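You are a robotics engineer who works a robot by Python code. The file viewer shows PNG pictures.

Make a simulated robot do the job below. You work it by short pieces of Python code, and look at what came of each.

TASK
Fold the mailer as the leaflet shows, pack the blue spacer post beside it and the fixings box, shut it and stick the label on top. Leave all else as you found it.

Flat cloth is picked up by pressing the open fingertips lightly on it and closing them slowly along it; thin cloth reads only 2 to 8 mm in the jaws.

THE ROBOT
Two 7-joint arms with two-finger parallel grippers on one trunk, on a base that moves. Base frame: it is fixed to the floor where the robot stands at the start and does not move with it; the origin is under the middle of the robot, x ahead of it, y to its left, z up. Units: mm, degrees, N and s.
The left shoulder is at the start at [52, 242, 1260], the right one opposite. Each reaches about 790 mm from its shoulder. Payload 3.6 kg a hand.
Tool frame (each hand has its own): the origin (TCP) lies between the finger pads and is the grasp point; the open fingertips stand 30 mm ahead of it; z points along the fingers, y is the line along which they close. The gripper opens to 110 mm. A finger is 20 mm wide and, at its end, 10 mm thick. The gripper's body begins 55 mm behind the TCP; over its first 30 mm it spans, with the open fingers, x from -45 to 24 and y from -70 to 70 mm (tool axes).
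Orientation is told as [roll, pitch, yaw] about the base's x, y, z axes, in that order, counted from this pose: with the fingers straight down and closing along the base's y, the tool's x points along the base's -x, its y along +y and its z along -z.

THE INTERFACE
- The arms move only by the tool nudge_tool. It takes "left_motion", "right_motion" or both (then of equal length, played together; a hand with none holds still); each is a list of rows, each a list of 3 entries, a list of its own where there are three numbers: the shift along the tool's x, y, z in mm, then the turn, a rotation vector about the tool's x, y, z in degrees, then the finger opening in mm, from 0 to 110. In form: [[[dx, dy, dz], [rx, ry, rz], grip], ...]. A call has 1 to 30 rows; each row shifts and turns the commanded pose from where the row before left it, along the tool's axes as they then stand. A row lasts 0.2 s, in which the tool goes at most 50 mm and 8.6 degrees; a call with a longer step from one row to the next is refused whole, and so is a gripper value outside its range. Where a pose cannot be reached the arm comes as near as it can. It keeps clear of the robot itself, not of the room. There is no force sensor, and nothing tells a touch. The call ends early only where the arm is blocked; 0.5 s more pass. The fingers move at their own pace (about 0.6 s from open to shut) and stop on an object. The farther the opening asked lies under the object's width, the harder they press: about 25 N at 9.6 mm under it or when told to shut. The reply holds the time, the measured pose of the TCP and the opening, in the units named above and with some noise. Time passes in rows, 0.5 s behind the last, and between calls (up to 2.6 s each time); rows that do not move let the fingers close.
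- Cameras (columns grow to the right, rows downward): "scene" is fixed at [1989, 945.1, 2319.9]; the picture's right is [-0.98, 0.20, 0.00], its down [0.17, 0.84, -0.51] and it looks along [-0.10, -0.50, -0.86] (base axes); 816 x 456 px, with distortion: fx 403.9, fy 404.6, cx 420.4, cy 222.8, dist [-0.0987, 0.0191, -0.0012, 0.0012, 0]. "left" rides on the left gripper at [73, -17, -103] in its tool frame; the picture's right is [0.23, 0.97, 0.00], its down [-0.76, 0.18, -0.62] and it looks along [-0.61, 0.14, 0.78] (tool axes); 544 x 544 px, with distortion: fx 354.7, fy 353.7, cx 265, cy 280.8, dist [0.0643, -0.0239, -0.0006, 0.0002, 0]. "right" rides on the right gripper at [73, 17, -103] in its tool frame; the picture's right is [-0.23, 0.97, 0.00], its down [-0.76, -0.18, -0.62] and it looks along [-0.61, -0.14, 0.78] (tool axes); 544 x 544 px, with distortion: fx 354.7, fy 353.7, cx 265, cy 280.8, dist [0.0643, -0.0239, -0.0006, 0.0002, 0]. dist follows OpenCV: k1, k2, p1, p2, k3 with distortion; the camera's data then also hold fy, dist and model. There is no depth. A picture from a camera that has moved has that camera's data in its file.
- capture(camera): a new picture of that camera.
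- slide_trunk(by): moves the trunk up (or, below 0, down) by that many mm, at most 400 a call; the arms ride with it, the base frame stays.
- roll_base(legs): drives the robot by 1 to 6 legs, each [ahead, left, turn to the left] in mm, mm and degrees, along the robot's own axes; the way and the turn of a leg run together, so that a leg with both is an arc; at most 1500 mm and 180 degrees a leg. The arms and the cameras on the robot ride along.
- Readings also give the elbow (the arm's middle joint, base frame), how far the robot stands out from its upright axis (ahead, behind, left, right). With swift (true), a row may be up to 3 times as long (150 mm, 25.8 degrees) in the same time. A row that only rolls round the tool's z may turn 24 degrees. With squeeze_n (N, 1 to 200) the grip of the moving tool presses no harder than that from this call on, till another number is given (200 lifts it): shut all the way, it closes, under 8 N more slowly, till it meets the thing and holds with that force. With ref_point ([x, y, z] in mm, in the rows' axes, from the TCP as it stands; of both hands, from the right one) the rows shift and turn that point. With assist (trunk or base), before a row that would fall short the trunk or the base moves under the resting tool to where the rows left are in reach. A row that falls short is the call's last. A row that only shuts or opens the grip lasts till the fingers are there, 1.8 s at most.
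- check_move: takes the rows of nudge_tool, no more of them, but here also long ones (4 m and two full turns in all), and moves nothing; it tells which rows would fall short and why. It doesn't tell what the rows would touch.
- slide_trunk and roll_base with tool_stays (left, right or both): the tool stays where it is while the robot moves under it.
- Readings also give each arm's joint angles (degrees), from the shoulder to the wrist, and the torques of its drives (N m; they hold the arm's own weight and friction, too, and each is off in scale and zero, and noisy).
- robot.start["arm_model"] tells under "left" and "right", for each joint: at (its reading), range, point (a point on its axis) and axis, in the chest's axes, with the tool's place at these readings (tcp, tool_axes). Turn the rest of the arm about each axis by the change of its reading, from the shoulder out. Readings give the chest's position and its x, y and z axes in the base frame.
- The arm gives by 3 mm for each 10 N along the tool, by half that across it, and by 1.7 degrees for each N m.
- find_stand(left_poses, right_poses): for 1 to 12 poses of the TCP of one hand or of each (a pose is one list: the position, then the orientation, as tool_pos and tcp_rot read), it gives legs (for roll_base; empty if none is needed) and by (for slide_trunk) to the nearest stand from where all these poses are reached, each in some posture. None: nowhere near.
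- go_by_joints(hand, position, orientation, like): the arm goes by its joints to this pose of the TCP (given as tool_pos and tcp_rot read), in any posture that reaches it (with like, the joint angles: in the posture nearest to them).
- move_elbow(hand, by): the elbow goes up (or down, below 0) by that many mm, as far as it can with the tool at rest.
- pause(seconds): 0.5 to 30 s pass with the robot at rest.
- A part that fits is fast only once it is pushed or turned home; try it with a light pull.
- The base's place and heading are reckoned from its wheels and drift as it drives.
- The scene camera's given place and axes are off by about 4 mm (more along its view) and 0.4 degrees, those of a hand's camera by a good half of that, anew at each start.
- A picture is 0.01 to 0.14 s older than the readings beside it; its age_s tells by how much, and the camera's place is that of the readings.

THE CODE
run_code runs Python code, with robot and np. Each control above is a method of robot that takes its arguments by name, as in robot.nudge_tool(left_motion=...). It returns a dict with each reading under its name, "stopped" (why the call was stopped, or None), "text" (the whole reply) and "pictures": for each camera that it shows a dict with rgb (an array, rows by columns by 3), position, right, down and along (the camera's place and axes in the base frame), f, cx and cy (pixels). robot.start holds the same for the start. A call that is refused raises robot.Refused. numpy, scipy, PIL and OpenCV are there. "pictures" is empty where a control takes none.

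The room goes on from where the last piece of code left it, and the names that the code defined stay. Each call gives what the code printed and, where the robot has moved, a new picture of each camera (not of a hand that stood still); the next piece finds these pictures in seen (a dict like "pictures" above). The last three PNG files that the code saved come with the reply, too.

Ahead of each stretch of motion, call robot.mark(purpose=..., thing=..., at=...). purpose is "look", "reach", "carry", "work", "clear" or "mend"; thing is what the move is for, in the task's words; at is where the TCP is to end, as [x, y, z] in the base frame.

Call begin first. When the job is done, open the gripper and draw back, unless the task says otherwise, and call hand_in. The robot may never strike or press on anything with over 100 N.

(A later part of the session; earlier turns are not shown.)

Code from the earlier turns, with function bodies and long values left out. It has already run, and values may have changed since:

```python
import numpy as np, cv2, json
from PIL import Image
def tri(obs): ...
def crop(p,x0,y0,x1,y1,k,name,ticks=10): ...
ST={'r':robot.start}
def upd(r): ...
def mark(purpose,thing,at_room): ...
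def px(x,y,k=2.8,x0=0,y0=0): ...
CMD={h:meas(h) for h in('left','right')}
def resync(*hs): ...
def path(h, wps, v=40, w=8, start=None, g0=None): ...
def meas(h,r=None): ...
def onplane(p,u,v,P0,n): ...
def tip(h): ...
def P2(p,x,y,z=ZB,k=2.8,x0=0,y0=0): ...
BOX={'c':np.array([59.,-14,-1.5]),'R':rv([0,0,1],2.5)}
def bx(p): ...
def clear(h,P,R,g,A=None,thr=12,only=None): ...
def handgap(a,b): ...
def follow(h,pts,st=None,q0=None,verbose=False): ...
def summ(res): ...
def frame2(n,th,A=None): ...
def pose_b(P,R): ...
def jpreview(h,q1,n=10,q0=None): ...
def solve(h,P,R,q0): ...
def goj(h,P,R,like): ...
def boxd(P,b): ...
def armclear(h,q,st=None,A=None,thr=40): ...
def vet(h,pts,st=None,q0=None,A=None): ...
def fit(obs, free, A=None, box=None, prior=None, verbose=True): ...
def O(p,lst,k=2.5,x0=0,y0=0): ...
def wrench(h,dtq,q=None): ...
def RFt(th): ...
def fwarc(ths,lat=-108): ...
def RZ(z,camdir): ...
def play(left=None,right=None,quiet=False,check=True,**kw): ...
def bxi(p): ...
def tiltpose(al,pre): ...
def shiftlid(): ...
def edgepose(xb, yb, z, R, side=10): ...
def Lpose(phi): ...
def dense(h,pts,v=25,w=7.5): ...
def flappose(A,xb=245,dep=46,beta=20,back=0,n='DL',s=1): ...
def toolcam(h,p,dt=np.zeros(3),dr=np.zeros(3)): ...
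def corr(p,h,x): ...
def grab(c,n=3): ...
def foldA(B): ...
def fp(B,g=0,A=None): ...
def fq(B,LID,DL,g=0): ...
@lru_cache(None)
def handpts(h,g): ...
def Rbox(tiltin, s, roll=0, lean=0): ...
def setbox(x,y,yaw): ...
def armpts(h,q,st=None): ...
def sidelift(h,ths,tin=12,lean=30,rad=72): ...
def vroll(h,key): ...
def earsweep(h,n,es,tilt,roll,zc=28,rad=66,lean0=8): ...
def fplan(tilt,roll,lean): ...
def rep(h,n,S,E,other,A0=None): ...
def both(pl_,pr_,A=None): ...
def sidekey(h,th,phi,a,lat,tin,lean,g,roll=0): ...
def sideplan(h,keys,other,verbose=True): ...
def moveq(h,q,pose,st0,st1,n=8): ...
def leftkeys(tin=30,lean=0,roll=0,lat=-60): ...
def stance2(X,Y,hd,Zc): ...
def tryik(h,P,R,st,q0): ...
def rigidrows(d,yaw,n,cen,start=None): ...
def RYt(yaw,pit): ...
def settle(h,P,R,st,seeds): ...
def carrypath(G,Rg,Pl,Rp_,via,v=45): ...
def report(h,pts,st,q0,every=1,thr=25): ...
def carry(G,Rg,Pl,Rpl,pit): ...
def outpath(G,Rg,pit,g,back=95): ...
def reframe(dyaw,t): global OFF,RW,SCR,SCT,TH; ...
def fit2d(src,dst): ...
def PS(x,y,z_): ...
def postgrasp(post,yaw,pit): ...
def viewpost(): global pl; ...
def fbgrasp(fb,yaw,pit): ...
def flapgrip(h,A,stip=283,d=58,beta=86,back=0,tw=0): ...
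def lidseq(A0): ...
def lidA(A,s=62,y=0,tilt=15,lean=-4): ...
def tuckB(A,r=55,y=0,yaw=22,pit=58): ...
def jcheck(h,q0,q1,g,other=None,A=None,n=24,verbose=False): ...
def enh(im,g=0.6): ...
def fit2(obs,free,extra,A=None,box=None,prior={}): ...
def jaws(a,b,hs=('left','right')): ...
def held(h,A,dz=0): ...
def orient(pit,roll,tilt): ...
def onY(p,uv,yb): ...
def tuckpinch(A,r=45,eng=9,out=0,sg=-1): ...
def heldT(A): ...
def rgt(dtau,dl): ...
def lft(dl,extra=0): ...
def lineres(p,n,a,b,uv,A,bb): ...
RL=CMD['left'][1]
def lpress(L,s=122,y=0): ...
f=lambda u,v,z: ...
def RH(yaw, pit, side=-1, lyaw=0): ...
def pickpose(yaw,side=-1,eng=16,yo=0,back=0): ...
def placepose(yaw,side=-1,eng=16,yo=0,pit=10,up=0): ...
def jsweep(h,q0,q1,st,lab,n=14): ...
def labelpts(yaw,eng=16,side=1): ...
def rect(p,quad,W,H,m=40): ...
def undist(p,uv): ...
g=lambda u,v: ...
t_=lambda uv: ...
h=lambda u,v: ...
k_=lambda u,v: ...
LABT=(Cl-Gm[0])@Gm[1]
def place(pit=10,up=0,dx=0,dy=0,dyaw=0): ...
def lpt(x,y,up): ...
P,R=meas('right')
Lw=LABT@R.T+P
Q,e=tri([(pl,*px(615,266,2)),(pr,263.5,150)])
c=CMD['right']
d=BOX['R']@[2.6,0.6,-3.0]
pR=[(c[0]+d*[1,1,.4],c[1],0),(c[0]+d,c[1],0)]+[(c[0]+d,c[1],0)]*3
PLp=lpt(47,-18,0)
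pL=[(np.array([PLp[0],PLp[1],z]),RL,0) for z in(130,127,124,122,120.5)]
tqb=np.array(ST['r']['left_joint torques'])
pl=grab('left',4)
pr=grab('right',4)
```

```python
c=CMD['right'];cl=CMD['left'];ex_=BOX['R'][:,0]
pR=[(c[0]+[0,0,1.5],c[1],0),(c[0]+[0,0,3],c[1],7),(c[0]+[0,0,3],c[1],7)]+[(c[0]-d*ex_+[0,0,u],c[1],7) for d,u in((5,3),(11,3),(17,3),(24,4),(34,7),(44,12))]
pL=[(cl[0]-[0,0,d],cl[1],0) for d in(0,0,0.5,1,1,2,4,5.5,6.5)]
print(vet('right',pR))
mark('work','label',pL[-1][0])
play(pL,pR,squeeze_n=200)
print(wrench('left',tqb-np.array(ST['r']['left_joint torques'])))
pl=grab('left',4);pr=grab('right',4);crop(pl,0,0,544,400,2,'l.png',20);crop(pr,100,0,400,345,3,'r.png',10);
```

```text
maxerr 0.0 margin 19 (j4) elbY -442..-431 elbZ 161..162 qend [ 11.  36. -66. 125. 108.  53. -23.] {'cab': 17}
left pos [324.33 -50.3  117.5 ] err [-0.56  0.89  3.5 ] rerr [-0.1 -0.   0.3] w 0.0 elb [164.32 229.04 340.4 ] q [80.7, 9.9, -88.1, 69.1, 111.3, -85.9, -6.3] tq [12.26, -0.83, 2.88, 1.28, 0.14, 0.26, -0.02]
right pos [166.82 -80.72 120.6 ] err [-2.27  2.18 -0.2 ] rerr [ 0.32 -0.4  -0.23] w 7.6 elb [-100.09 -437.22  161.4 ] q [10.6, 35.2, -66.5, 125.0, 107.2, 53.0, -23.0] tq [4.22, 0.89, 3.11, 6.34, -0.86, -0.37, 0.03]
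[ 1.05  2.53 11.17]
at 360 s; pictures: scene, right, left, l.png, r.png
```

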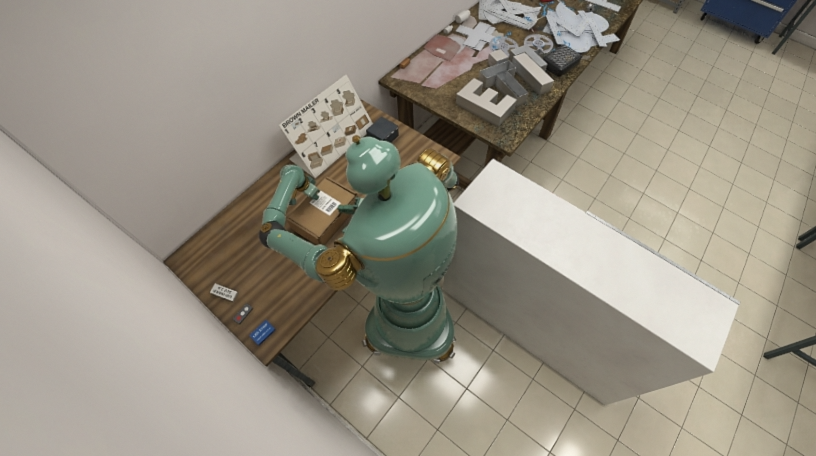

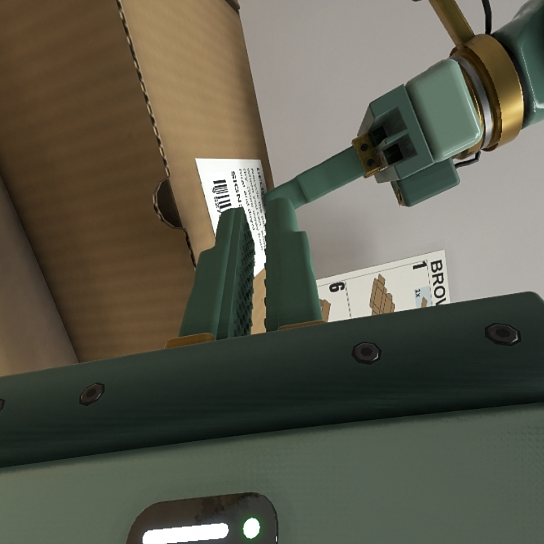

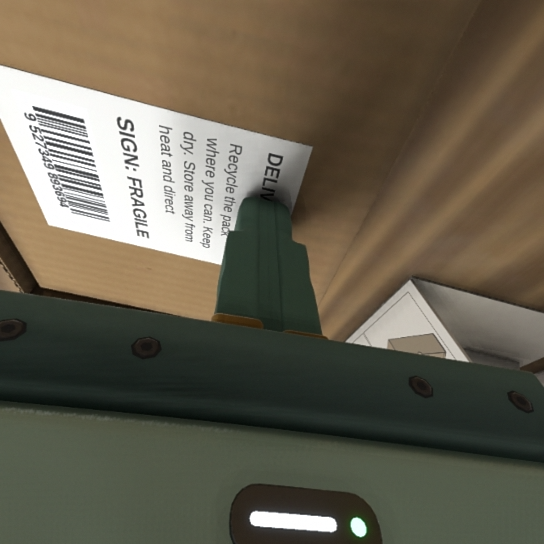

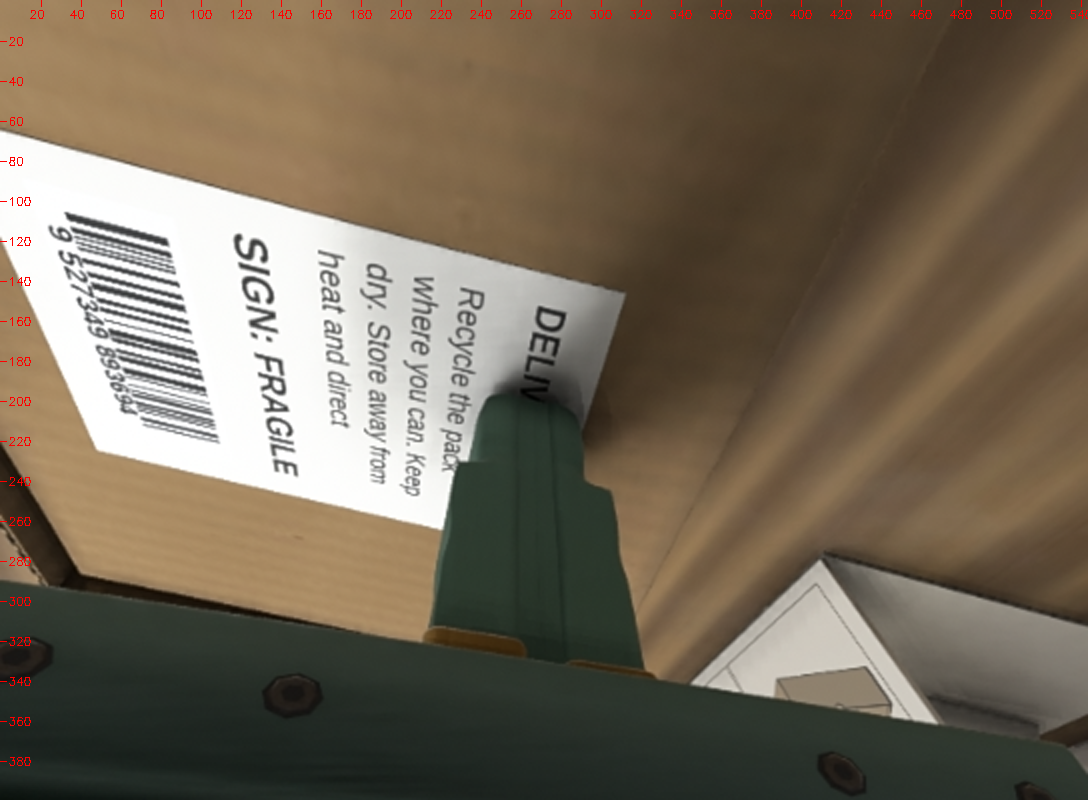

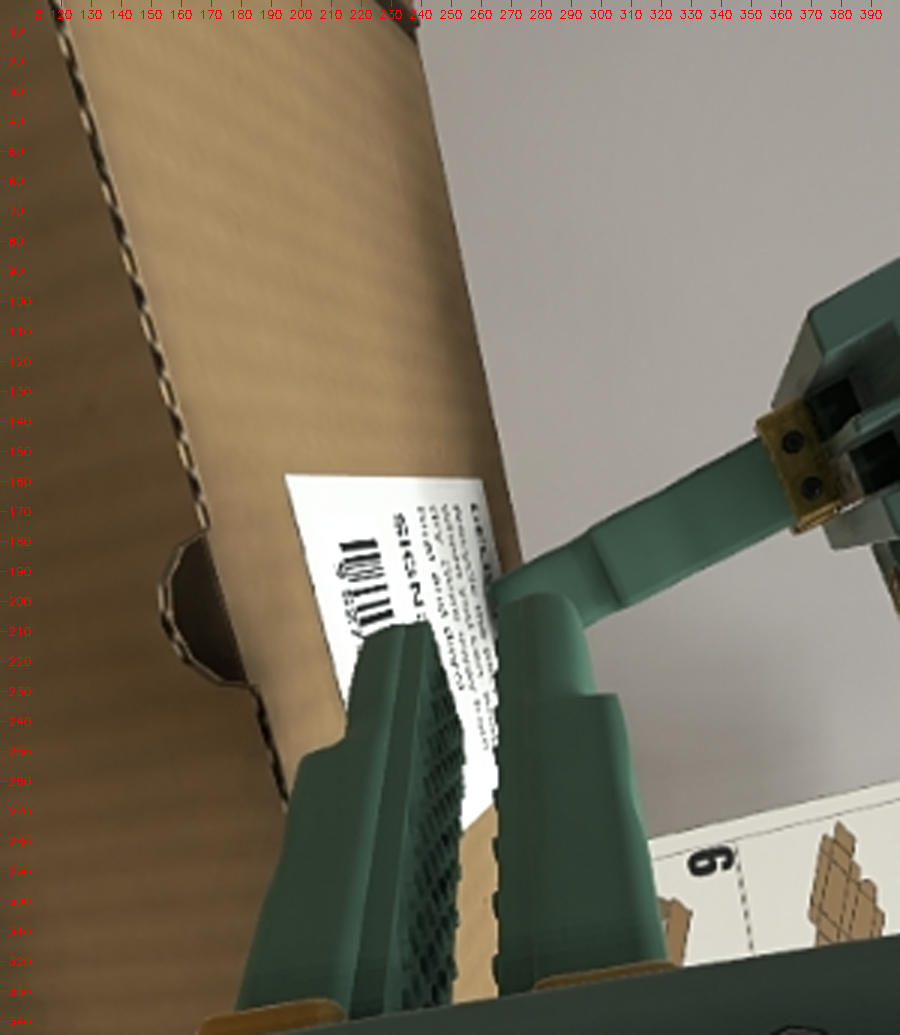

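```python
plS=pl;prS=pr
for nm,a,b in(('BL',(625,294),(260.3,159.5)),('FR',(97,450),(253.5,277))):
    Q,e=tri([(pl,*px(*a,2)),(pr,*b)]);print(nm,bxi(Q).round(1),e)
print('R FL',[bxi(P2(pr,195,158.3,z_,1)).round(1) for z_ in(82,84,86)],'R BL',[bxi(P2(pr,260.3,159.5,z_,1)).round(1) for z_ in(85,86,87)])
print('R notch',[bxi(P2(pr,*uv,86.5,1)).round(1) for uv in((168.5,178),(185,228))])
print('hinge z',[bxi(onplane(pr,*uv,bx([87.5,0,0]),BOX['R'][:,0])).round(1) for uv in((240,15),(269,160))])
for nm,uv,z_ in(('BL',(625,294),88.5),('left edge',(0,130),85),('FR',(97,450),85),('hinge',(950,0),89.5),('hinge',(645,595),89.5),('lid fr',(78,573),84),('lid r',(360,630),87)): print(nm,bxi(P2(pl,*uv,z_,2)).round(1))
```

```text
BL [59.2 19.2 88. ] [2.6, 2.6]
FR [-44.4 -45.   94.5] [0.2, 0.2]
R FL [array([-55.6,  22.1,  82.5]), array([-60.2,  21.6,  84.5]), array([-64.8,  21.1,  86.5])] R BL [array([61.9, 22. , 85.5]), array([57.9, 21.8, 86.5]), array([53.8, 21.5, 87.5])]
R notch [array([-95.6,  13.3,  87. ]), array([-93.7,  -6.8,  87. ])]
hinge z [array([ 87.5, 127. ,  86.8]), array([87.5, 21.1, 86.9])]
BL [59.7 16.8 89. ]
left edge [-43.7  17.7  85.5]
FR [-52.1 -56.1  85.5]
hinge [86.4 62.2 90. ]
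hinge [ 88. -65.  90.]
lid fr [ -77.  -117.4   84.5]
lid r [  10.2 -115.5   87.5]
at 360 s; pictures: none, as the robot has not moved
```

```python
def lz(x,y,z):
    P=lpt(x,y,0);P[2]=z;return P
pL=[(lz(x,y,z),RL,0) for x,y,z in((47,-18,119),(44,-18,124),(26,-19,126),(9,-19,123),(6,-19,117),(6,-19,113.5),(6,-19,113.5))]
print(min(handgap(x,(*CMD['right'],7)) for x in pL))
mark('work','label',pL[-1][0])
play(pL,None);print(wrench('left',tqb-np.array(ST['r']['left_joint torques'])))
prA1=grab('right',6);plA1=grab('left',4)
play([(lz(6,y,113.5),RL,0) for y in(-17,-15,-13.5,-13.5)],None);print(wrench('left',tqb-np.array(ST['r']['left_joint torques'])))
prA2=grab('right',6);plA2=grab('left',4)
Image.fromarray(np.hstack([crop(p,140,140,290,290,4,None,10) for p in(prA1,prA2)])).save('r.png')
Image.fromarray(np.vstack([crop(p,0,40,544,330,2,None,20) for p in(plA1,plA2)])).save('l.png')
```

```text
58
left pos [284.34 -55.44 116.6 ] err [0.22 0.17 3.1 ] rerr [-0.1   0.09  0.27] w 0.0 elb [165.79 248.46 338.8 ] q [80.2, 13.3, -90.0, 81.2, 108.0, -84.3, 2.3] tq [14.16, -1.15, 4.95, 1.06, 0.06, 0.27, -0.02]
[0.26 1.43 6.51]
left pos [283.79 -53.58 116.6 ] err [ 0.13 -3.45  3.1 ] rerr [-0.4   0.08  0.17] w 0.0 elb [162.54 250.97 337.9 ] q [80.1, 14.1, -89.8, 81.7, 108.0, -84.0, 1.6] tq [13.12, 1.82, 3.42, 0.21, -0.32, -0.62, 0.0]
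[ 0.44 -2.92  8.43]
at 362 s; pictures: scene, left, r.png, l.png
```

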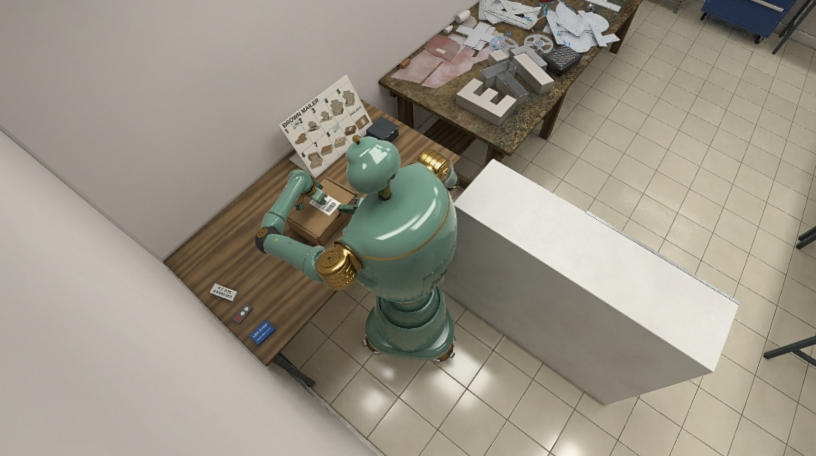

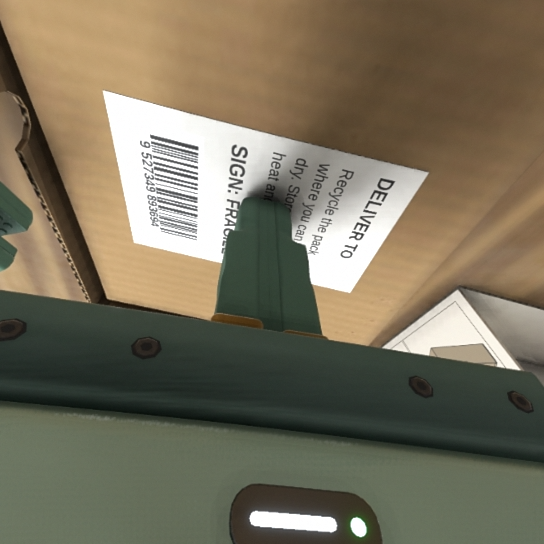

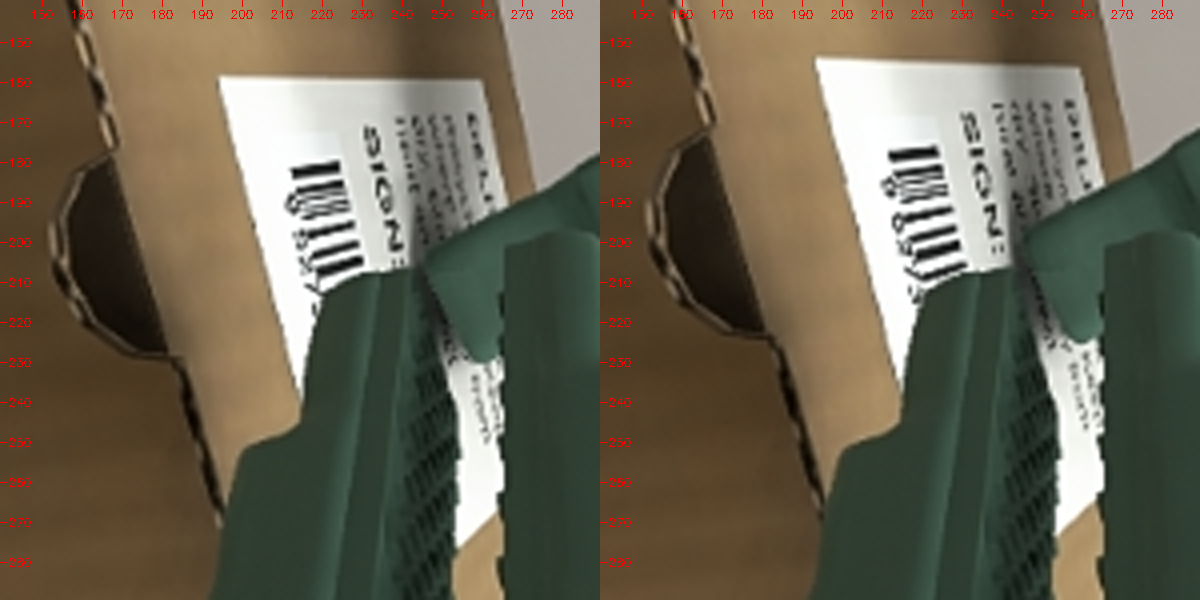

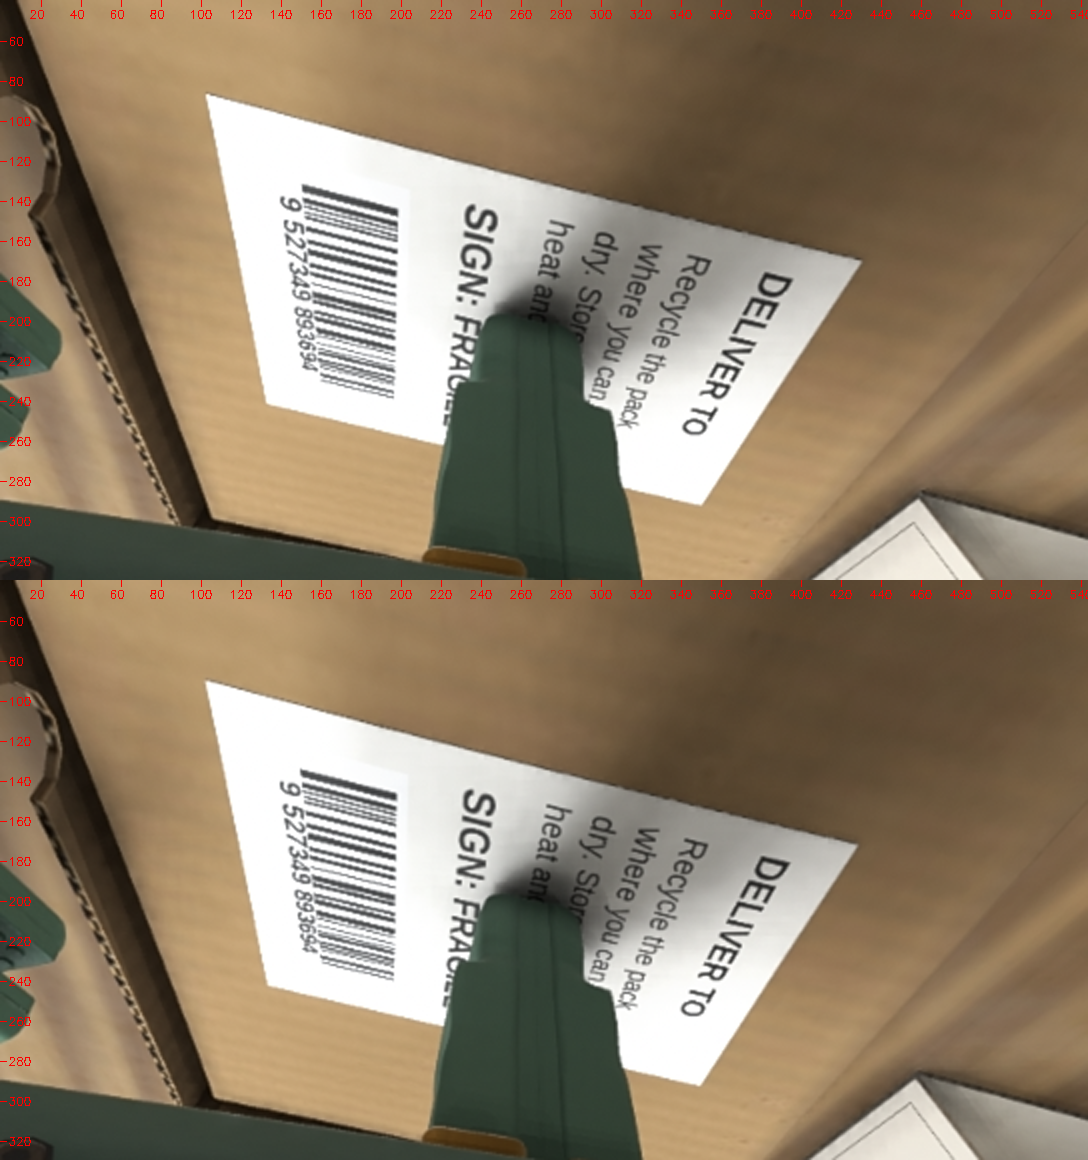

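```python
pL=[(lz(x,y,z),RL,0) for x,y,z in((6,-16.5,117),(3,-17,123),(-14,-17,125),(-31,-17,122),(-34,-17,116),(-34,-17,112.5),(-34,-17,112.5))]
print(min(handgap(x,(*CMD['right'],7)) for x in pL))
mark('work','label',pL[-1][0])
play(pL,None);print(wrench('left',tqb-np.array(ST['r']['left_joint torques'])))
pr=grab('right',4);pl=grab('left',4)
Image.fromarray(np.hstack([crop(p,140,140,290,290,4,None,10) for p in(prA2,pr)])).save('r.png')
```

```text
31
left pos [244.49 -59.15 115.9 ] err [ 0.39 -2.19  3.4 ] rerr [-0.1   0.09  0.17] w 0.0 elb [160.79 258.96 339.1 ] q [80.0, 15.8, -91.9, 91.2, 104.7, -83.1, 10.0] tq [13.86, -0.28, 5.7, 1.76, 0.01, 0.32, 0.01]
[-0.02  1.51  5.65]
at 364 s; pictures: scene, left, r.png
```

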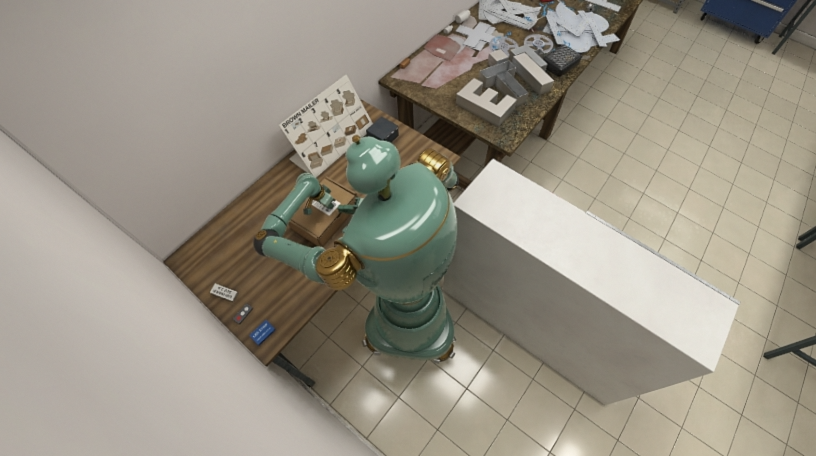

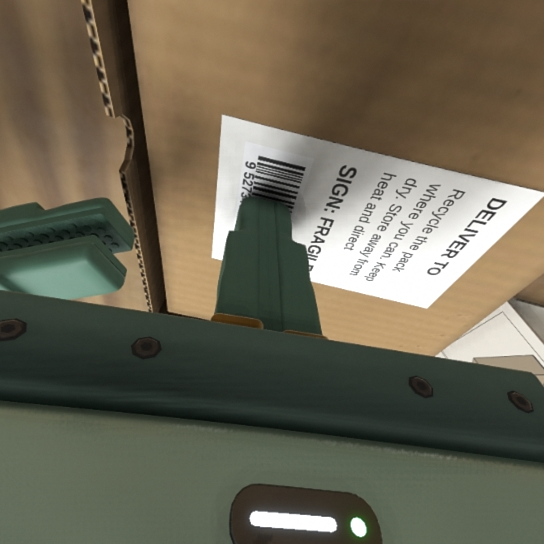

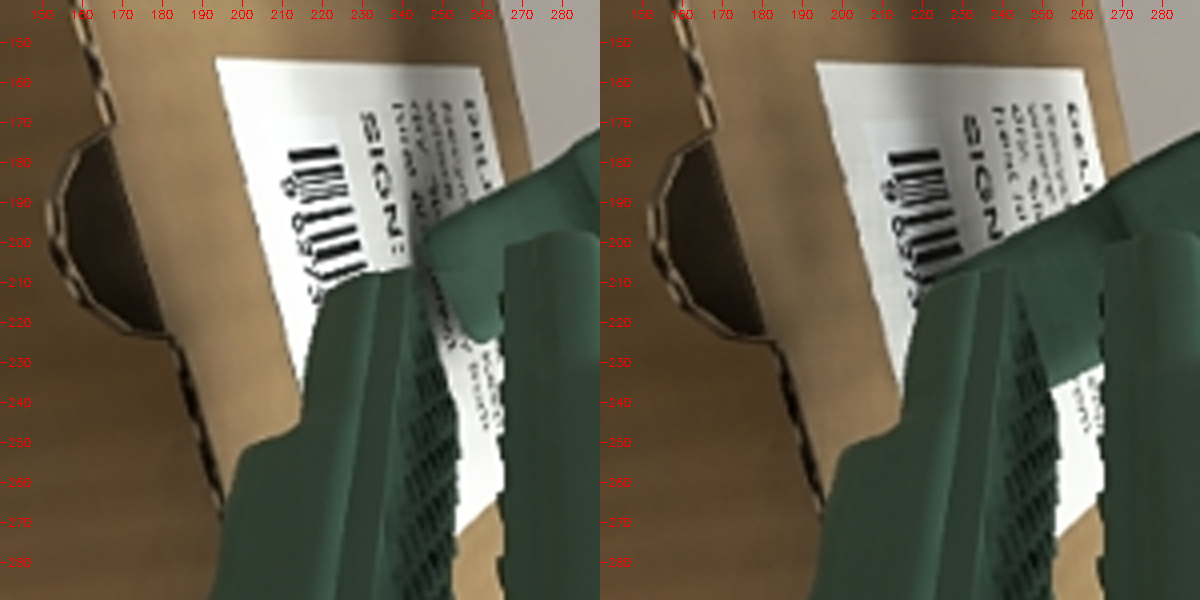

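```python
play([(lz(-34,-17,z),RL,0) for z in(110,107.5,107.5)],None);print(wrench('left',tqb-np.array(ST['r']['left_joint torques'])))
cl=CMD['left'];resync('right');c=CMD['right']
pL=[(lz(-34,-17,113),RL,0),(lz(-34,-17,122),RL,0),(lz(-32,-15,140),RL,20)]+path('left',[(np.array([270,-10,290.]),RL,80)],start=(lz(-32,-15,140),RL),v=30)
pR=[(c[0],c[1],7)]+path('right',[(c[0]+[12,-40,40],c[1],30),(np.array([200,-270,205.]),c[1],80)],v=30)
print(len(pL),len(pR),vet('left',pL),vet('right',pR),min(handgap(a,b) for a,b in zip(pL+[pL[-1]]*9,pR)),[armclear('right',r_[4],thr=90).get('cab',99) for r_ in follow('right',pR)],[min(clear('right',*x,thr=40).values(),default=99) for x in pR])
```

```text
left pos [244.55 -59.08 115.4 ] err [ 0.46 -2.11  7.9 ] rerr [-0.2   0.09  0.27] w 0.0 elb [160.94 262.96 337.2 ] q [79.8, 15.8, -91.8, 91.0, 104.6, -82.9, 9.6] tq [10.88, 1.01, 2.22, -0.59, -0.56, -0.34, -0.03]
[-1.56  0.96 15.79]
9 9 maxerr 0.0 margin 33 (j5) elbY 263..302 elbZ 336..445 qend [100.  23. -86.  95. 131. -98.  13.] {} maxerr 0.0 margin 5 (j4) elbY -582..-439 elbZ 160..348 qend [  9.  79. -49. 139. 110.  42.  15.] {'cab': 14} 26 [14, 21, 31, 38, 48, 63, 82, 99, 99] [12.6, 21.1, 99, 23.8, 31.0, 38.3, 99, 99, 99]
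at 364 s; pictures: scene
```

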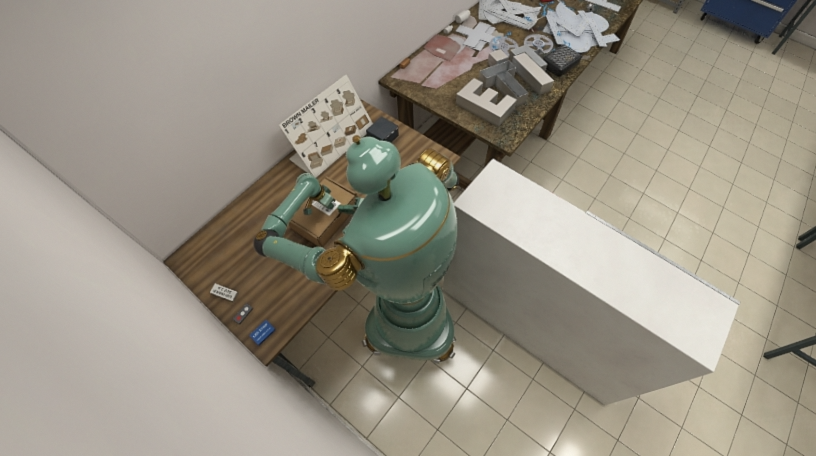

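```python
pR=[(c[0],c[1],7)]+path('right',[(c[0]+[14,-48,38],c[1],25),(np.array([235,-290,195.]),c[1],80)],v=32)
print(vet('right',pR),min(handgap(a,b) for a,b in zip(pL+[pL[-1]]*9,pR)),[min(clear('right',*x,thr=40).values(),default=99) for x in pR])
mark('clear','mailer',pL[-1][0])
play(pL,pR)
pl=grab('left',4);ps=grab('scene',6);crop(pl,0,0,544,400,2,'l.png',20);crop(ps,200,60,480,360,3.5,'s.png',20);
```

```text
maxerr 0.0 margin 9 (j4) elbY -580..-439 elbZ 160..340 qend [ 11.  77. -47. 131. 110.  34.  23.] {'cab': 14} 30 [12.6, 22.6, 99, 19.5, 24.7, 33.5, 99, 99, 99]
left pos [269.02  -9.9  290.3 ] err [-0.98  0.1   0.3 ] rerr [-0.1   0.09  0.27] w 80.1 elb [163.35 300.67 446.2 ] q [100.0, 23.7, -85.7, 95.8, 131.4, -98.2, 13.4] tq [15.54, 0.2, 6.96, -0.18, 0.14, 0.29, 0.0]
right pos [ 238.12 -291.64  195.8 ] err [ 3.12 -1.64  0.8 ] rerr [0.04 0.13 0.11] w 80.0 elb [ -99.35 -581.31  343.5 ] q [12.2, 77.2, -47.5, 131.0, 110.6, 34.0, 23.1] tq [5.44, 8.81, 5.3, 3.55, -0.45, 0.3, 0.01]
at 367 s; pictures: scene, right, left, l.png, s.png
```

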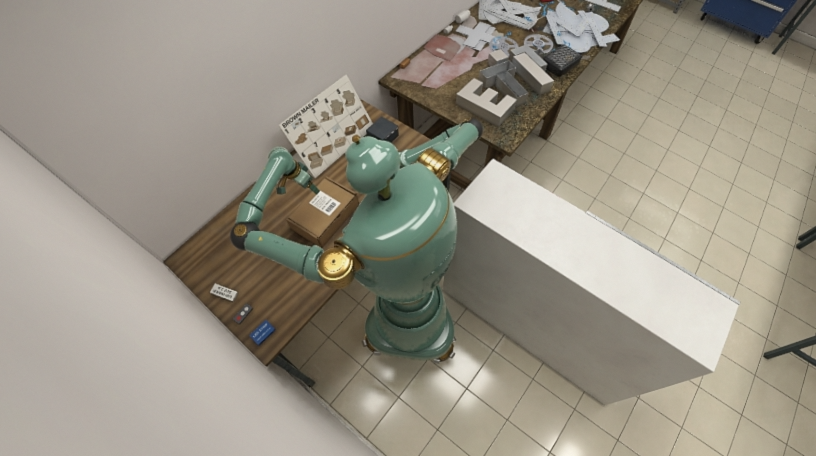

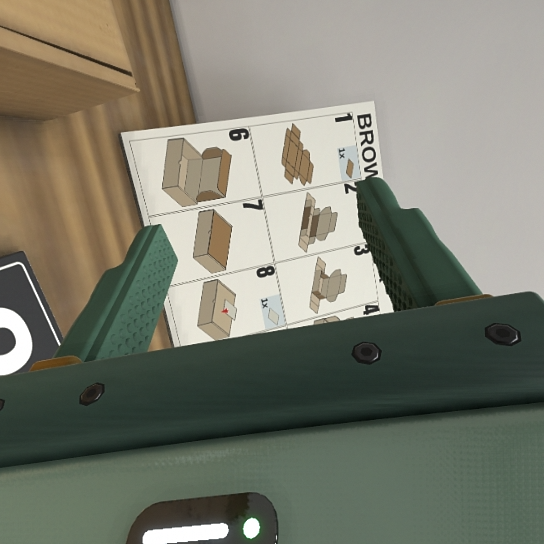

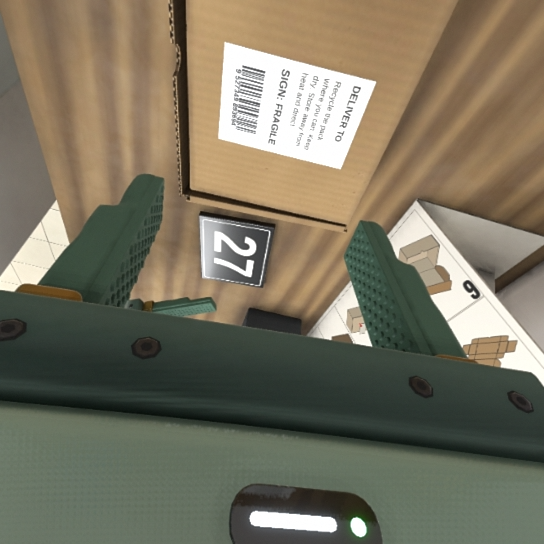

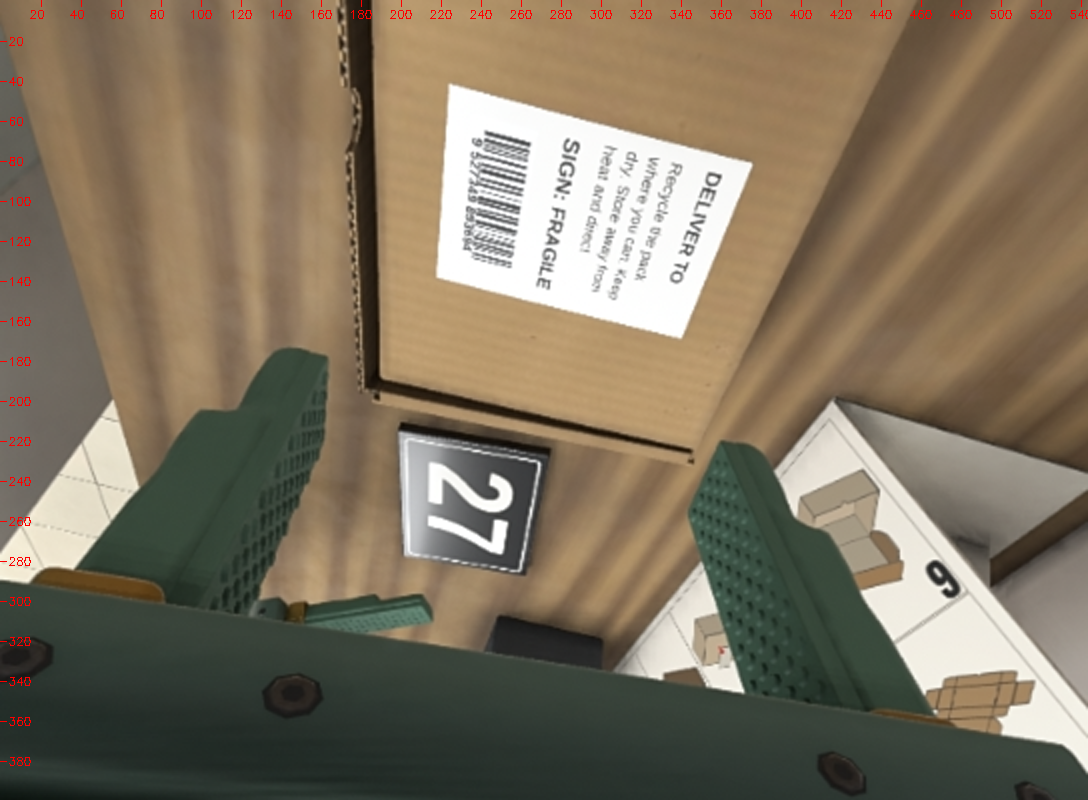

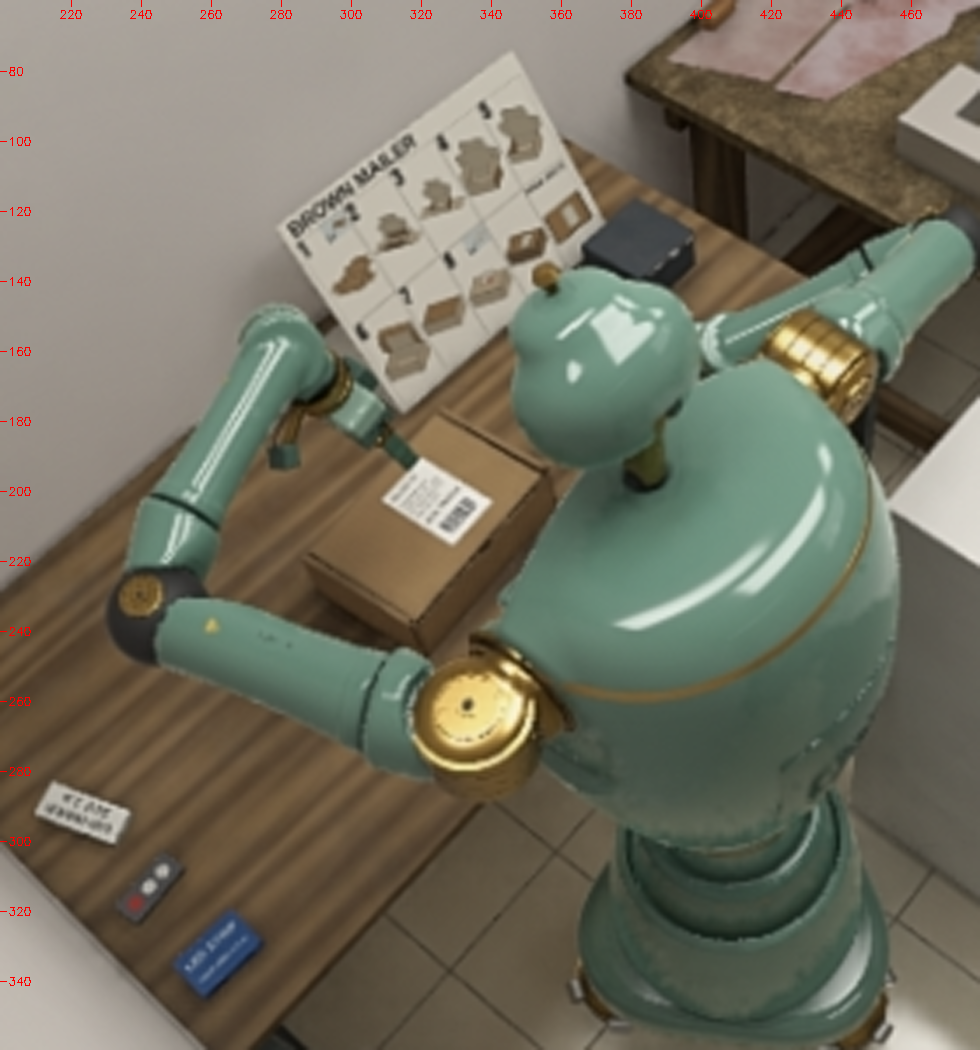

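```python
a=pl['rgb'].astype(np.float32).mean(2)
upd(robot.pause(seconds=6))
pl2=grab('left',4);pr2=grab('right',4);ps=grab('scene',6);b_=pl2['rgb'].astype(np.float32).mean(2)
print('label shift px',cv2.phaseCorrelate(a[30:180,200:390].copy(),b_[30:180,200:390].copy()))
s0=robot.start['pictures']['scene']['rgb']
Image.fromarray(np.hstack([s0[40:380,150:560],ps['rgb'][40:380,150:560].astype(np.uint8)])).resize((1476,612),Image.BICUBIC).save('s.png')
crop(pl2,150,0,460,250,3.5,'l.png',20);
```

```text
label shift px ((-0.16302036819188004, 1.0816576035344099), 0.9648416766855452)
at 373 s; pictures: scene, s.png, l.png
```

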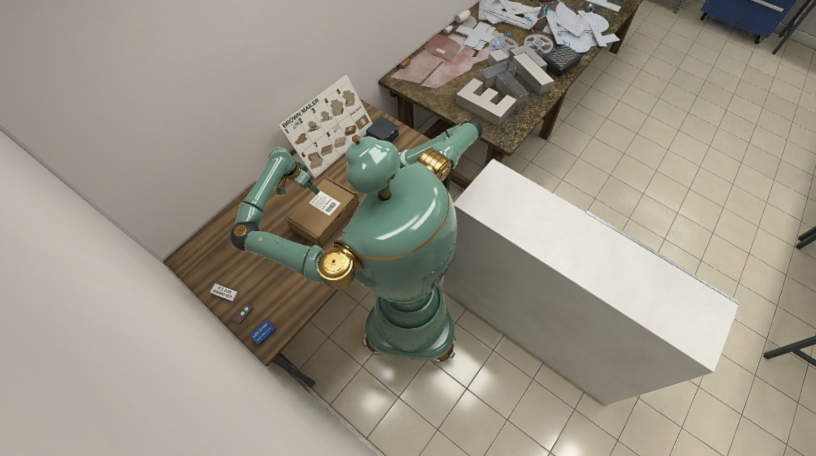

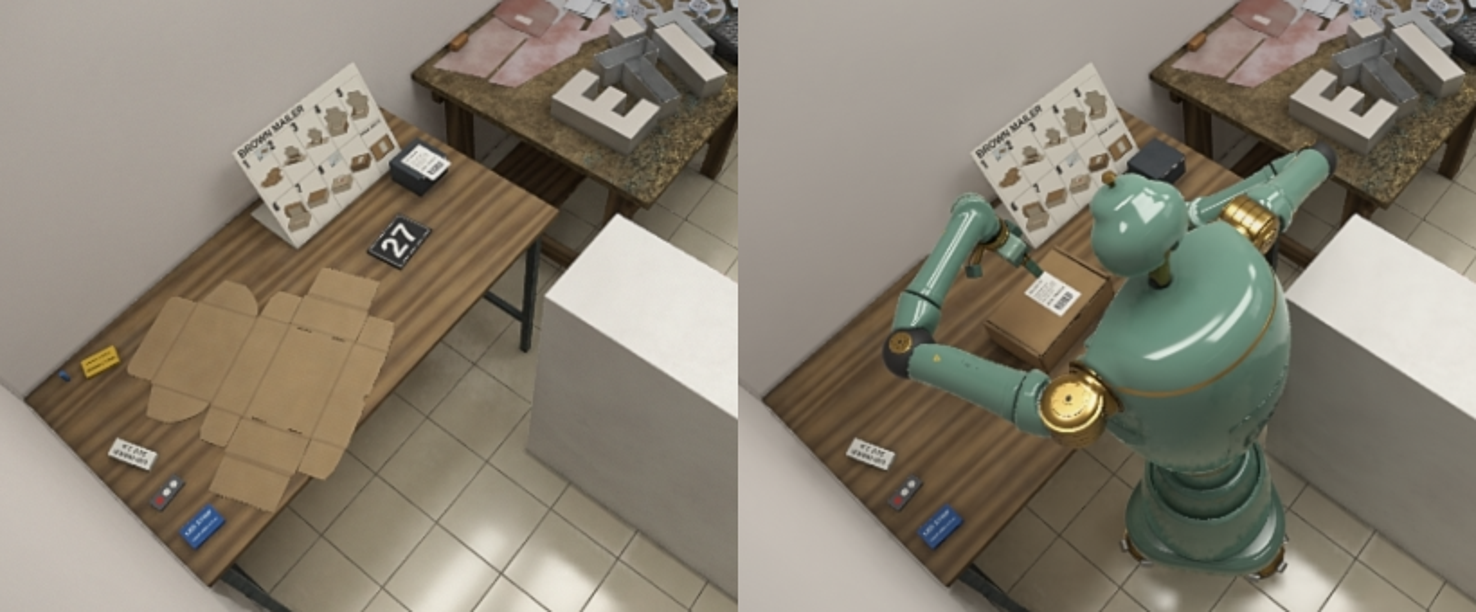

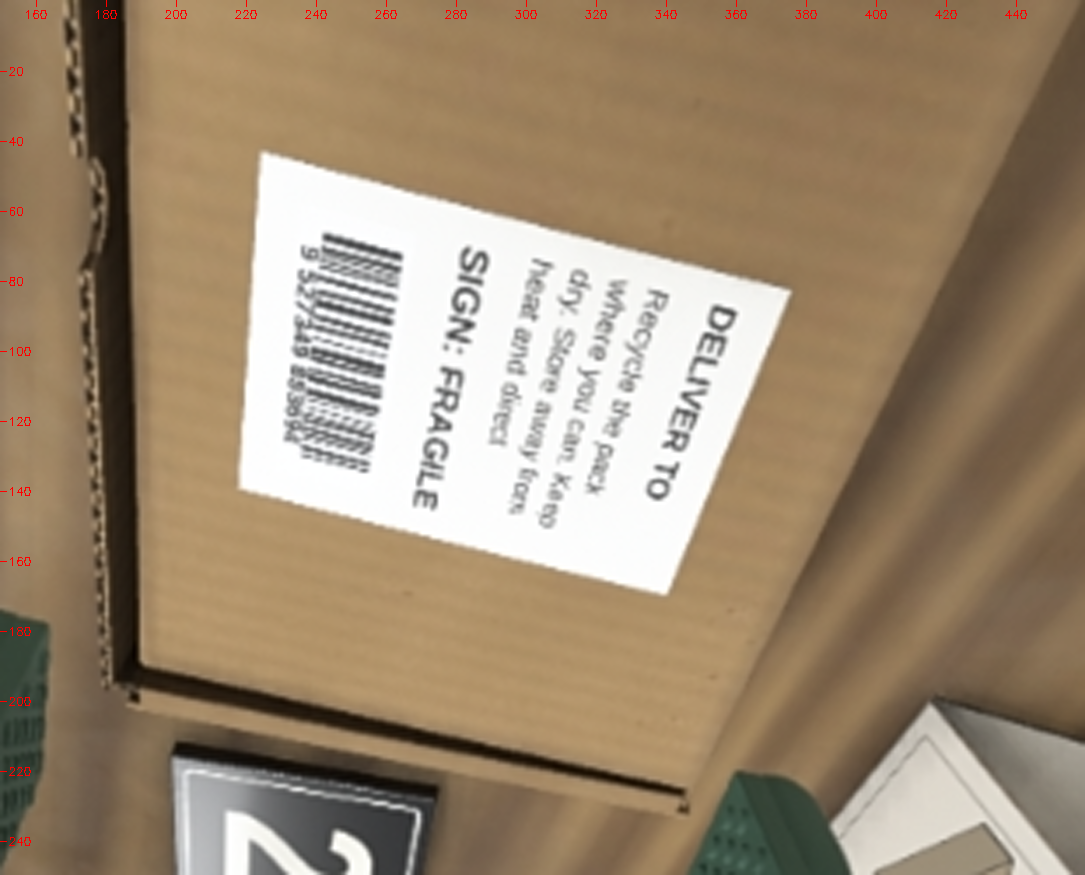

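Request:
hand_in()

```text
Handed in.
```

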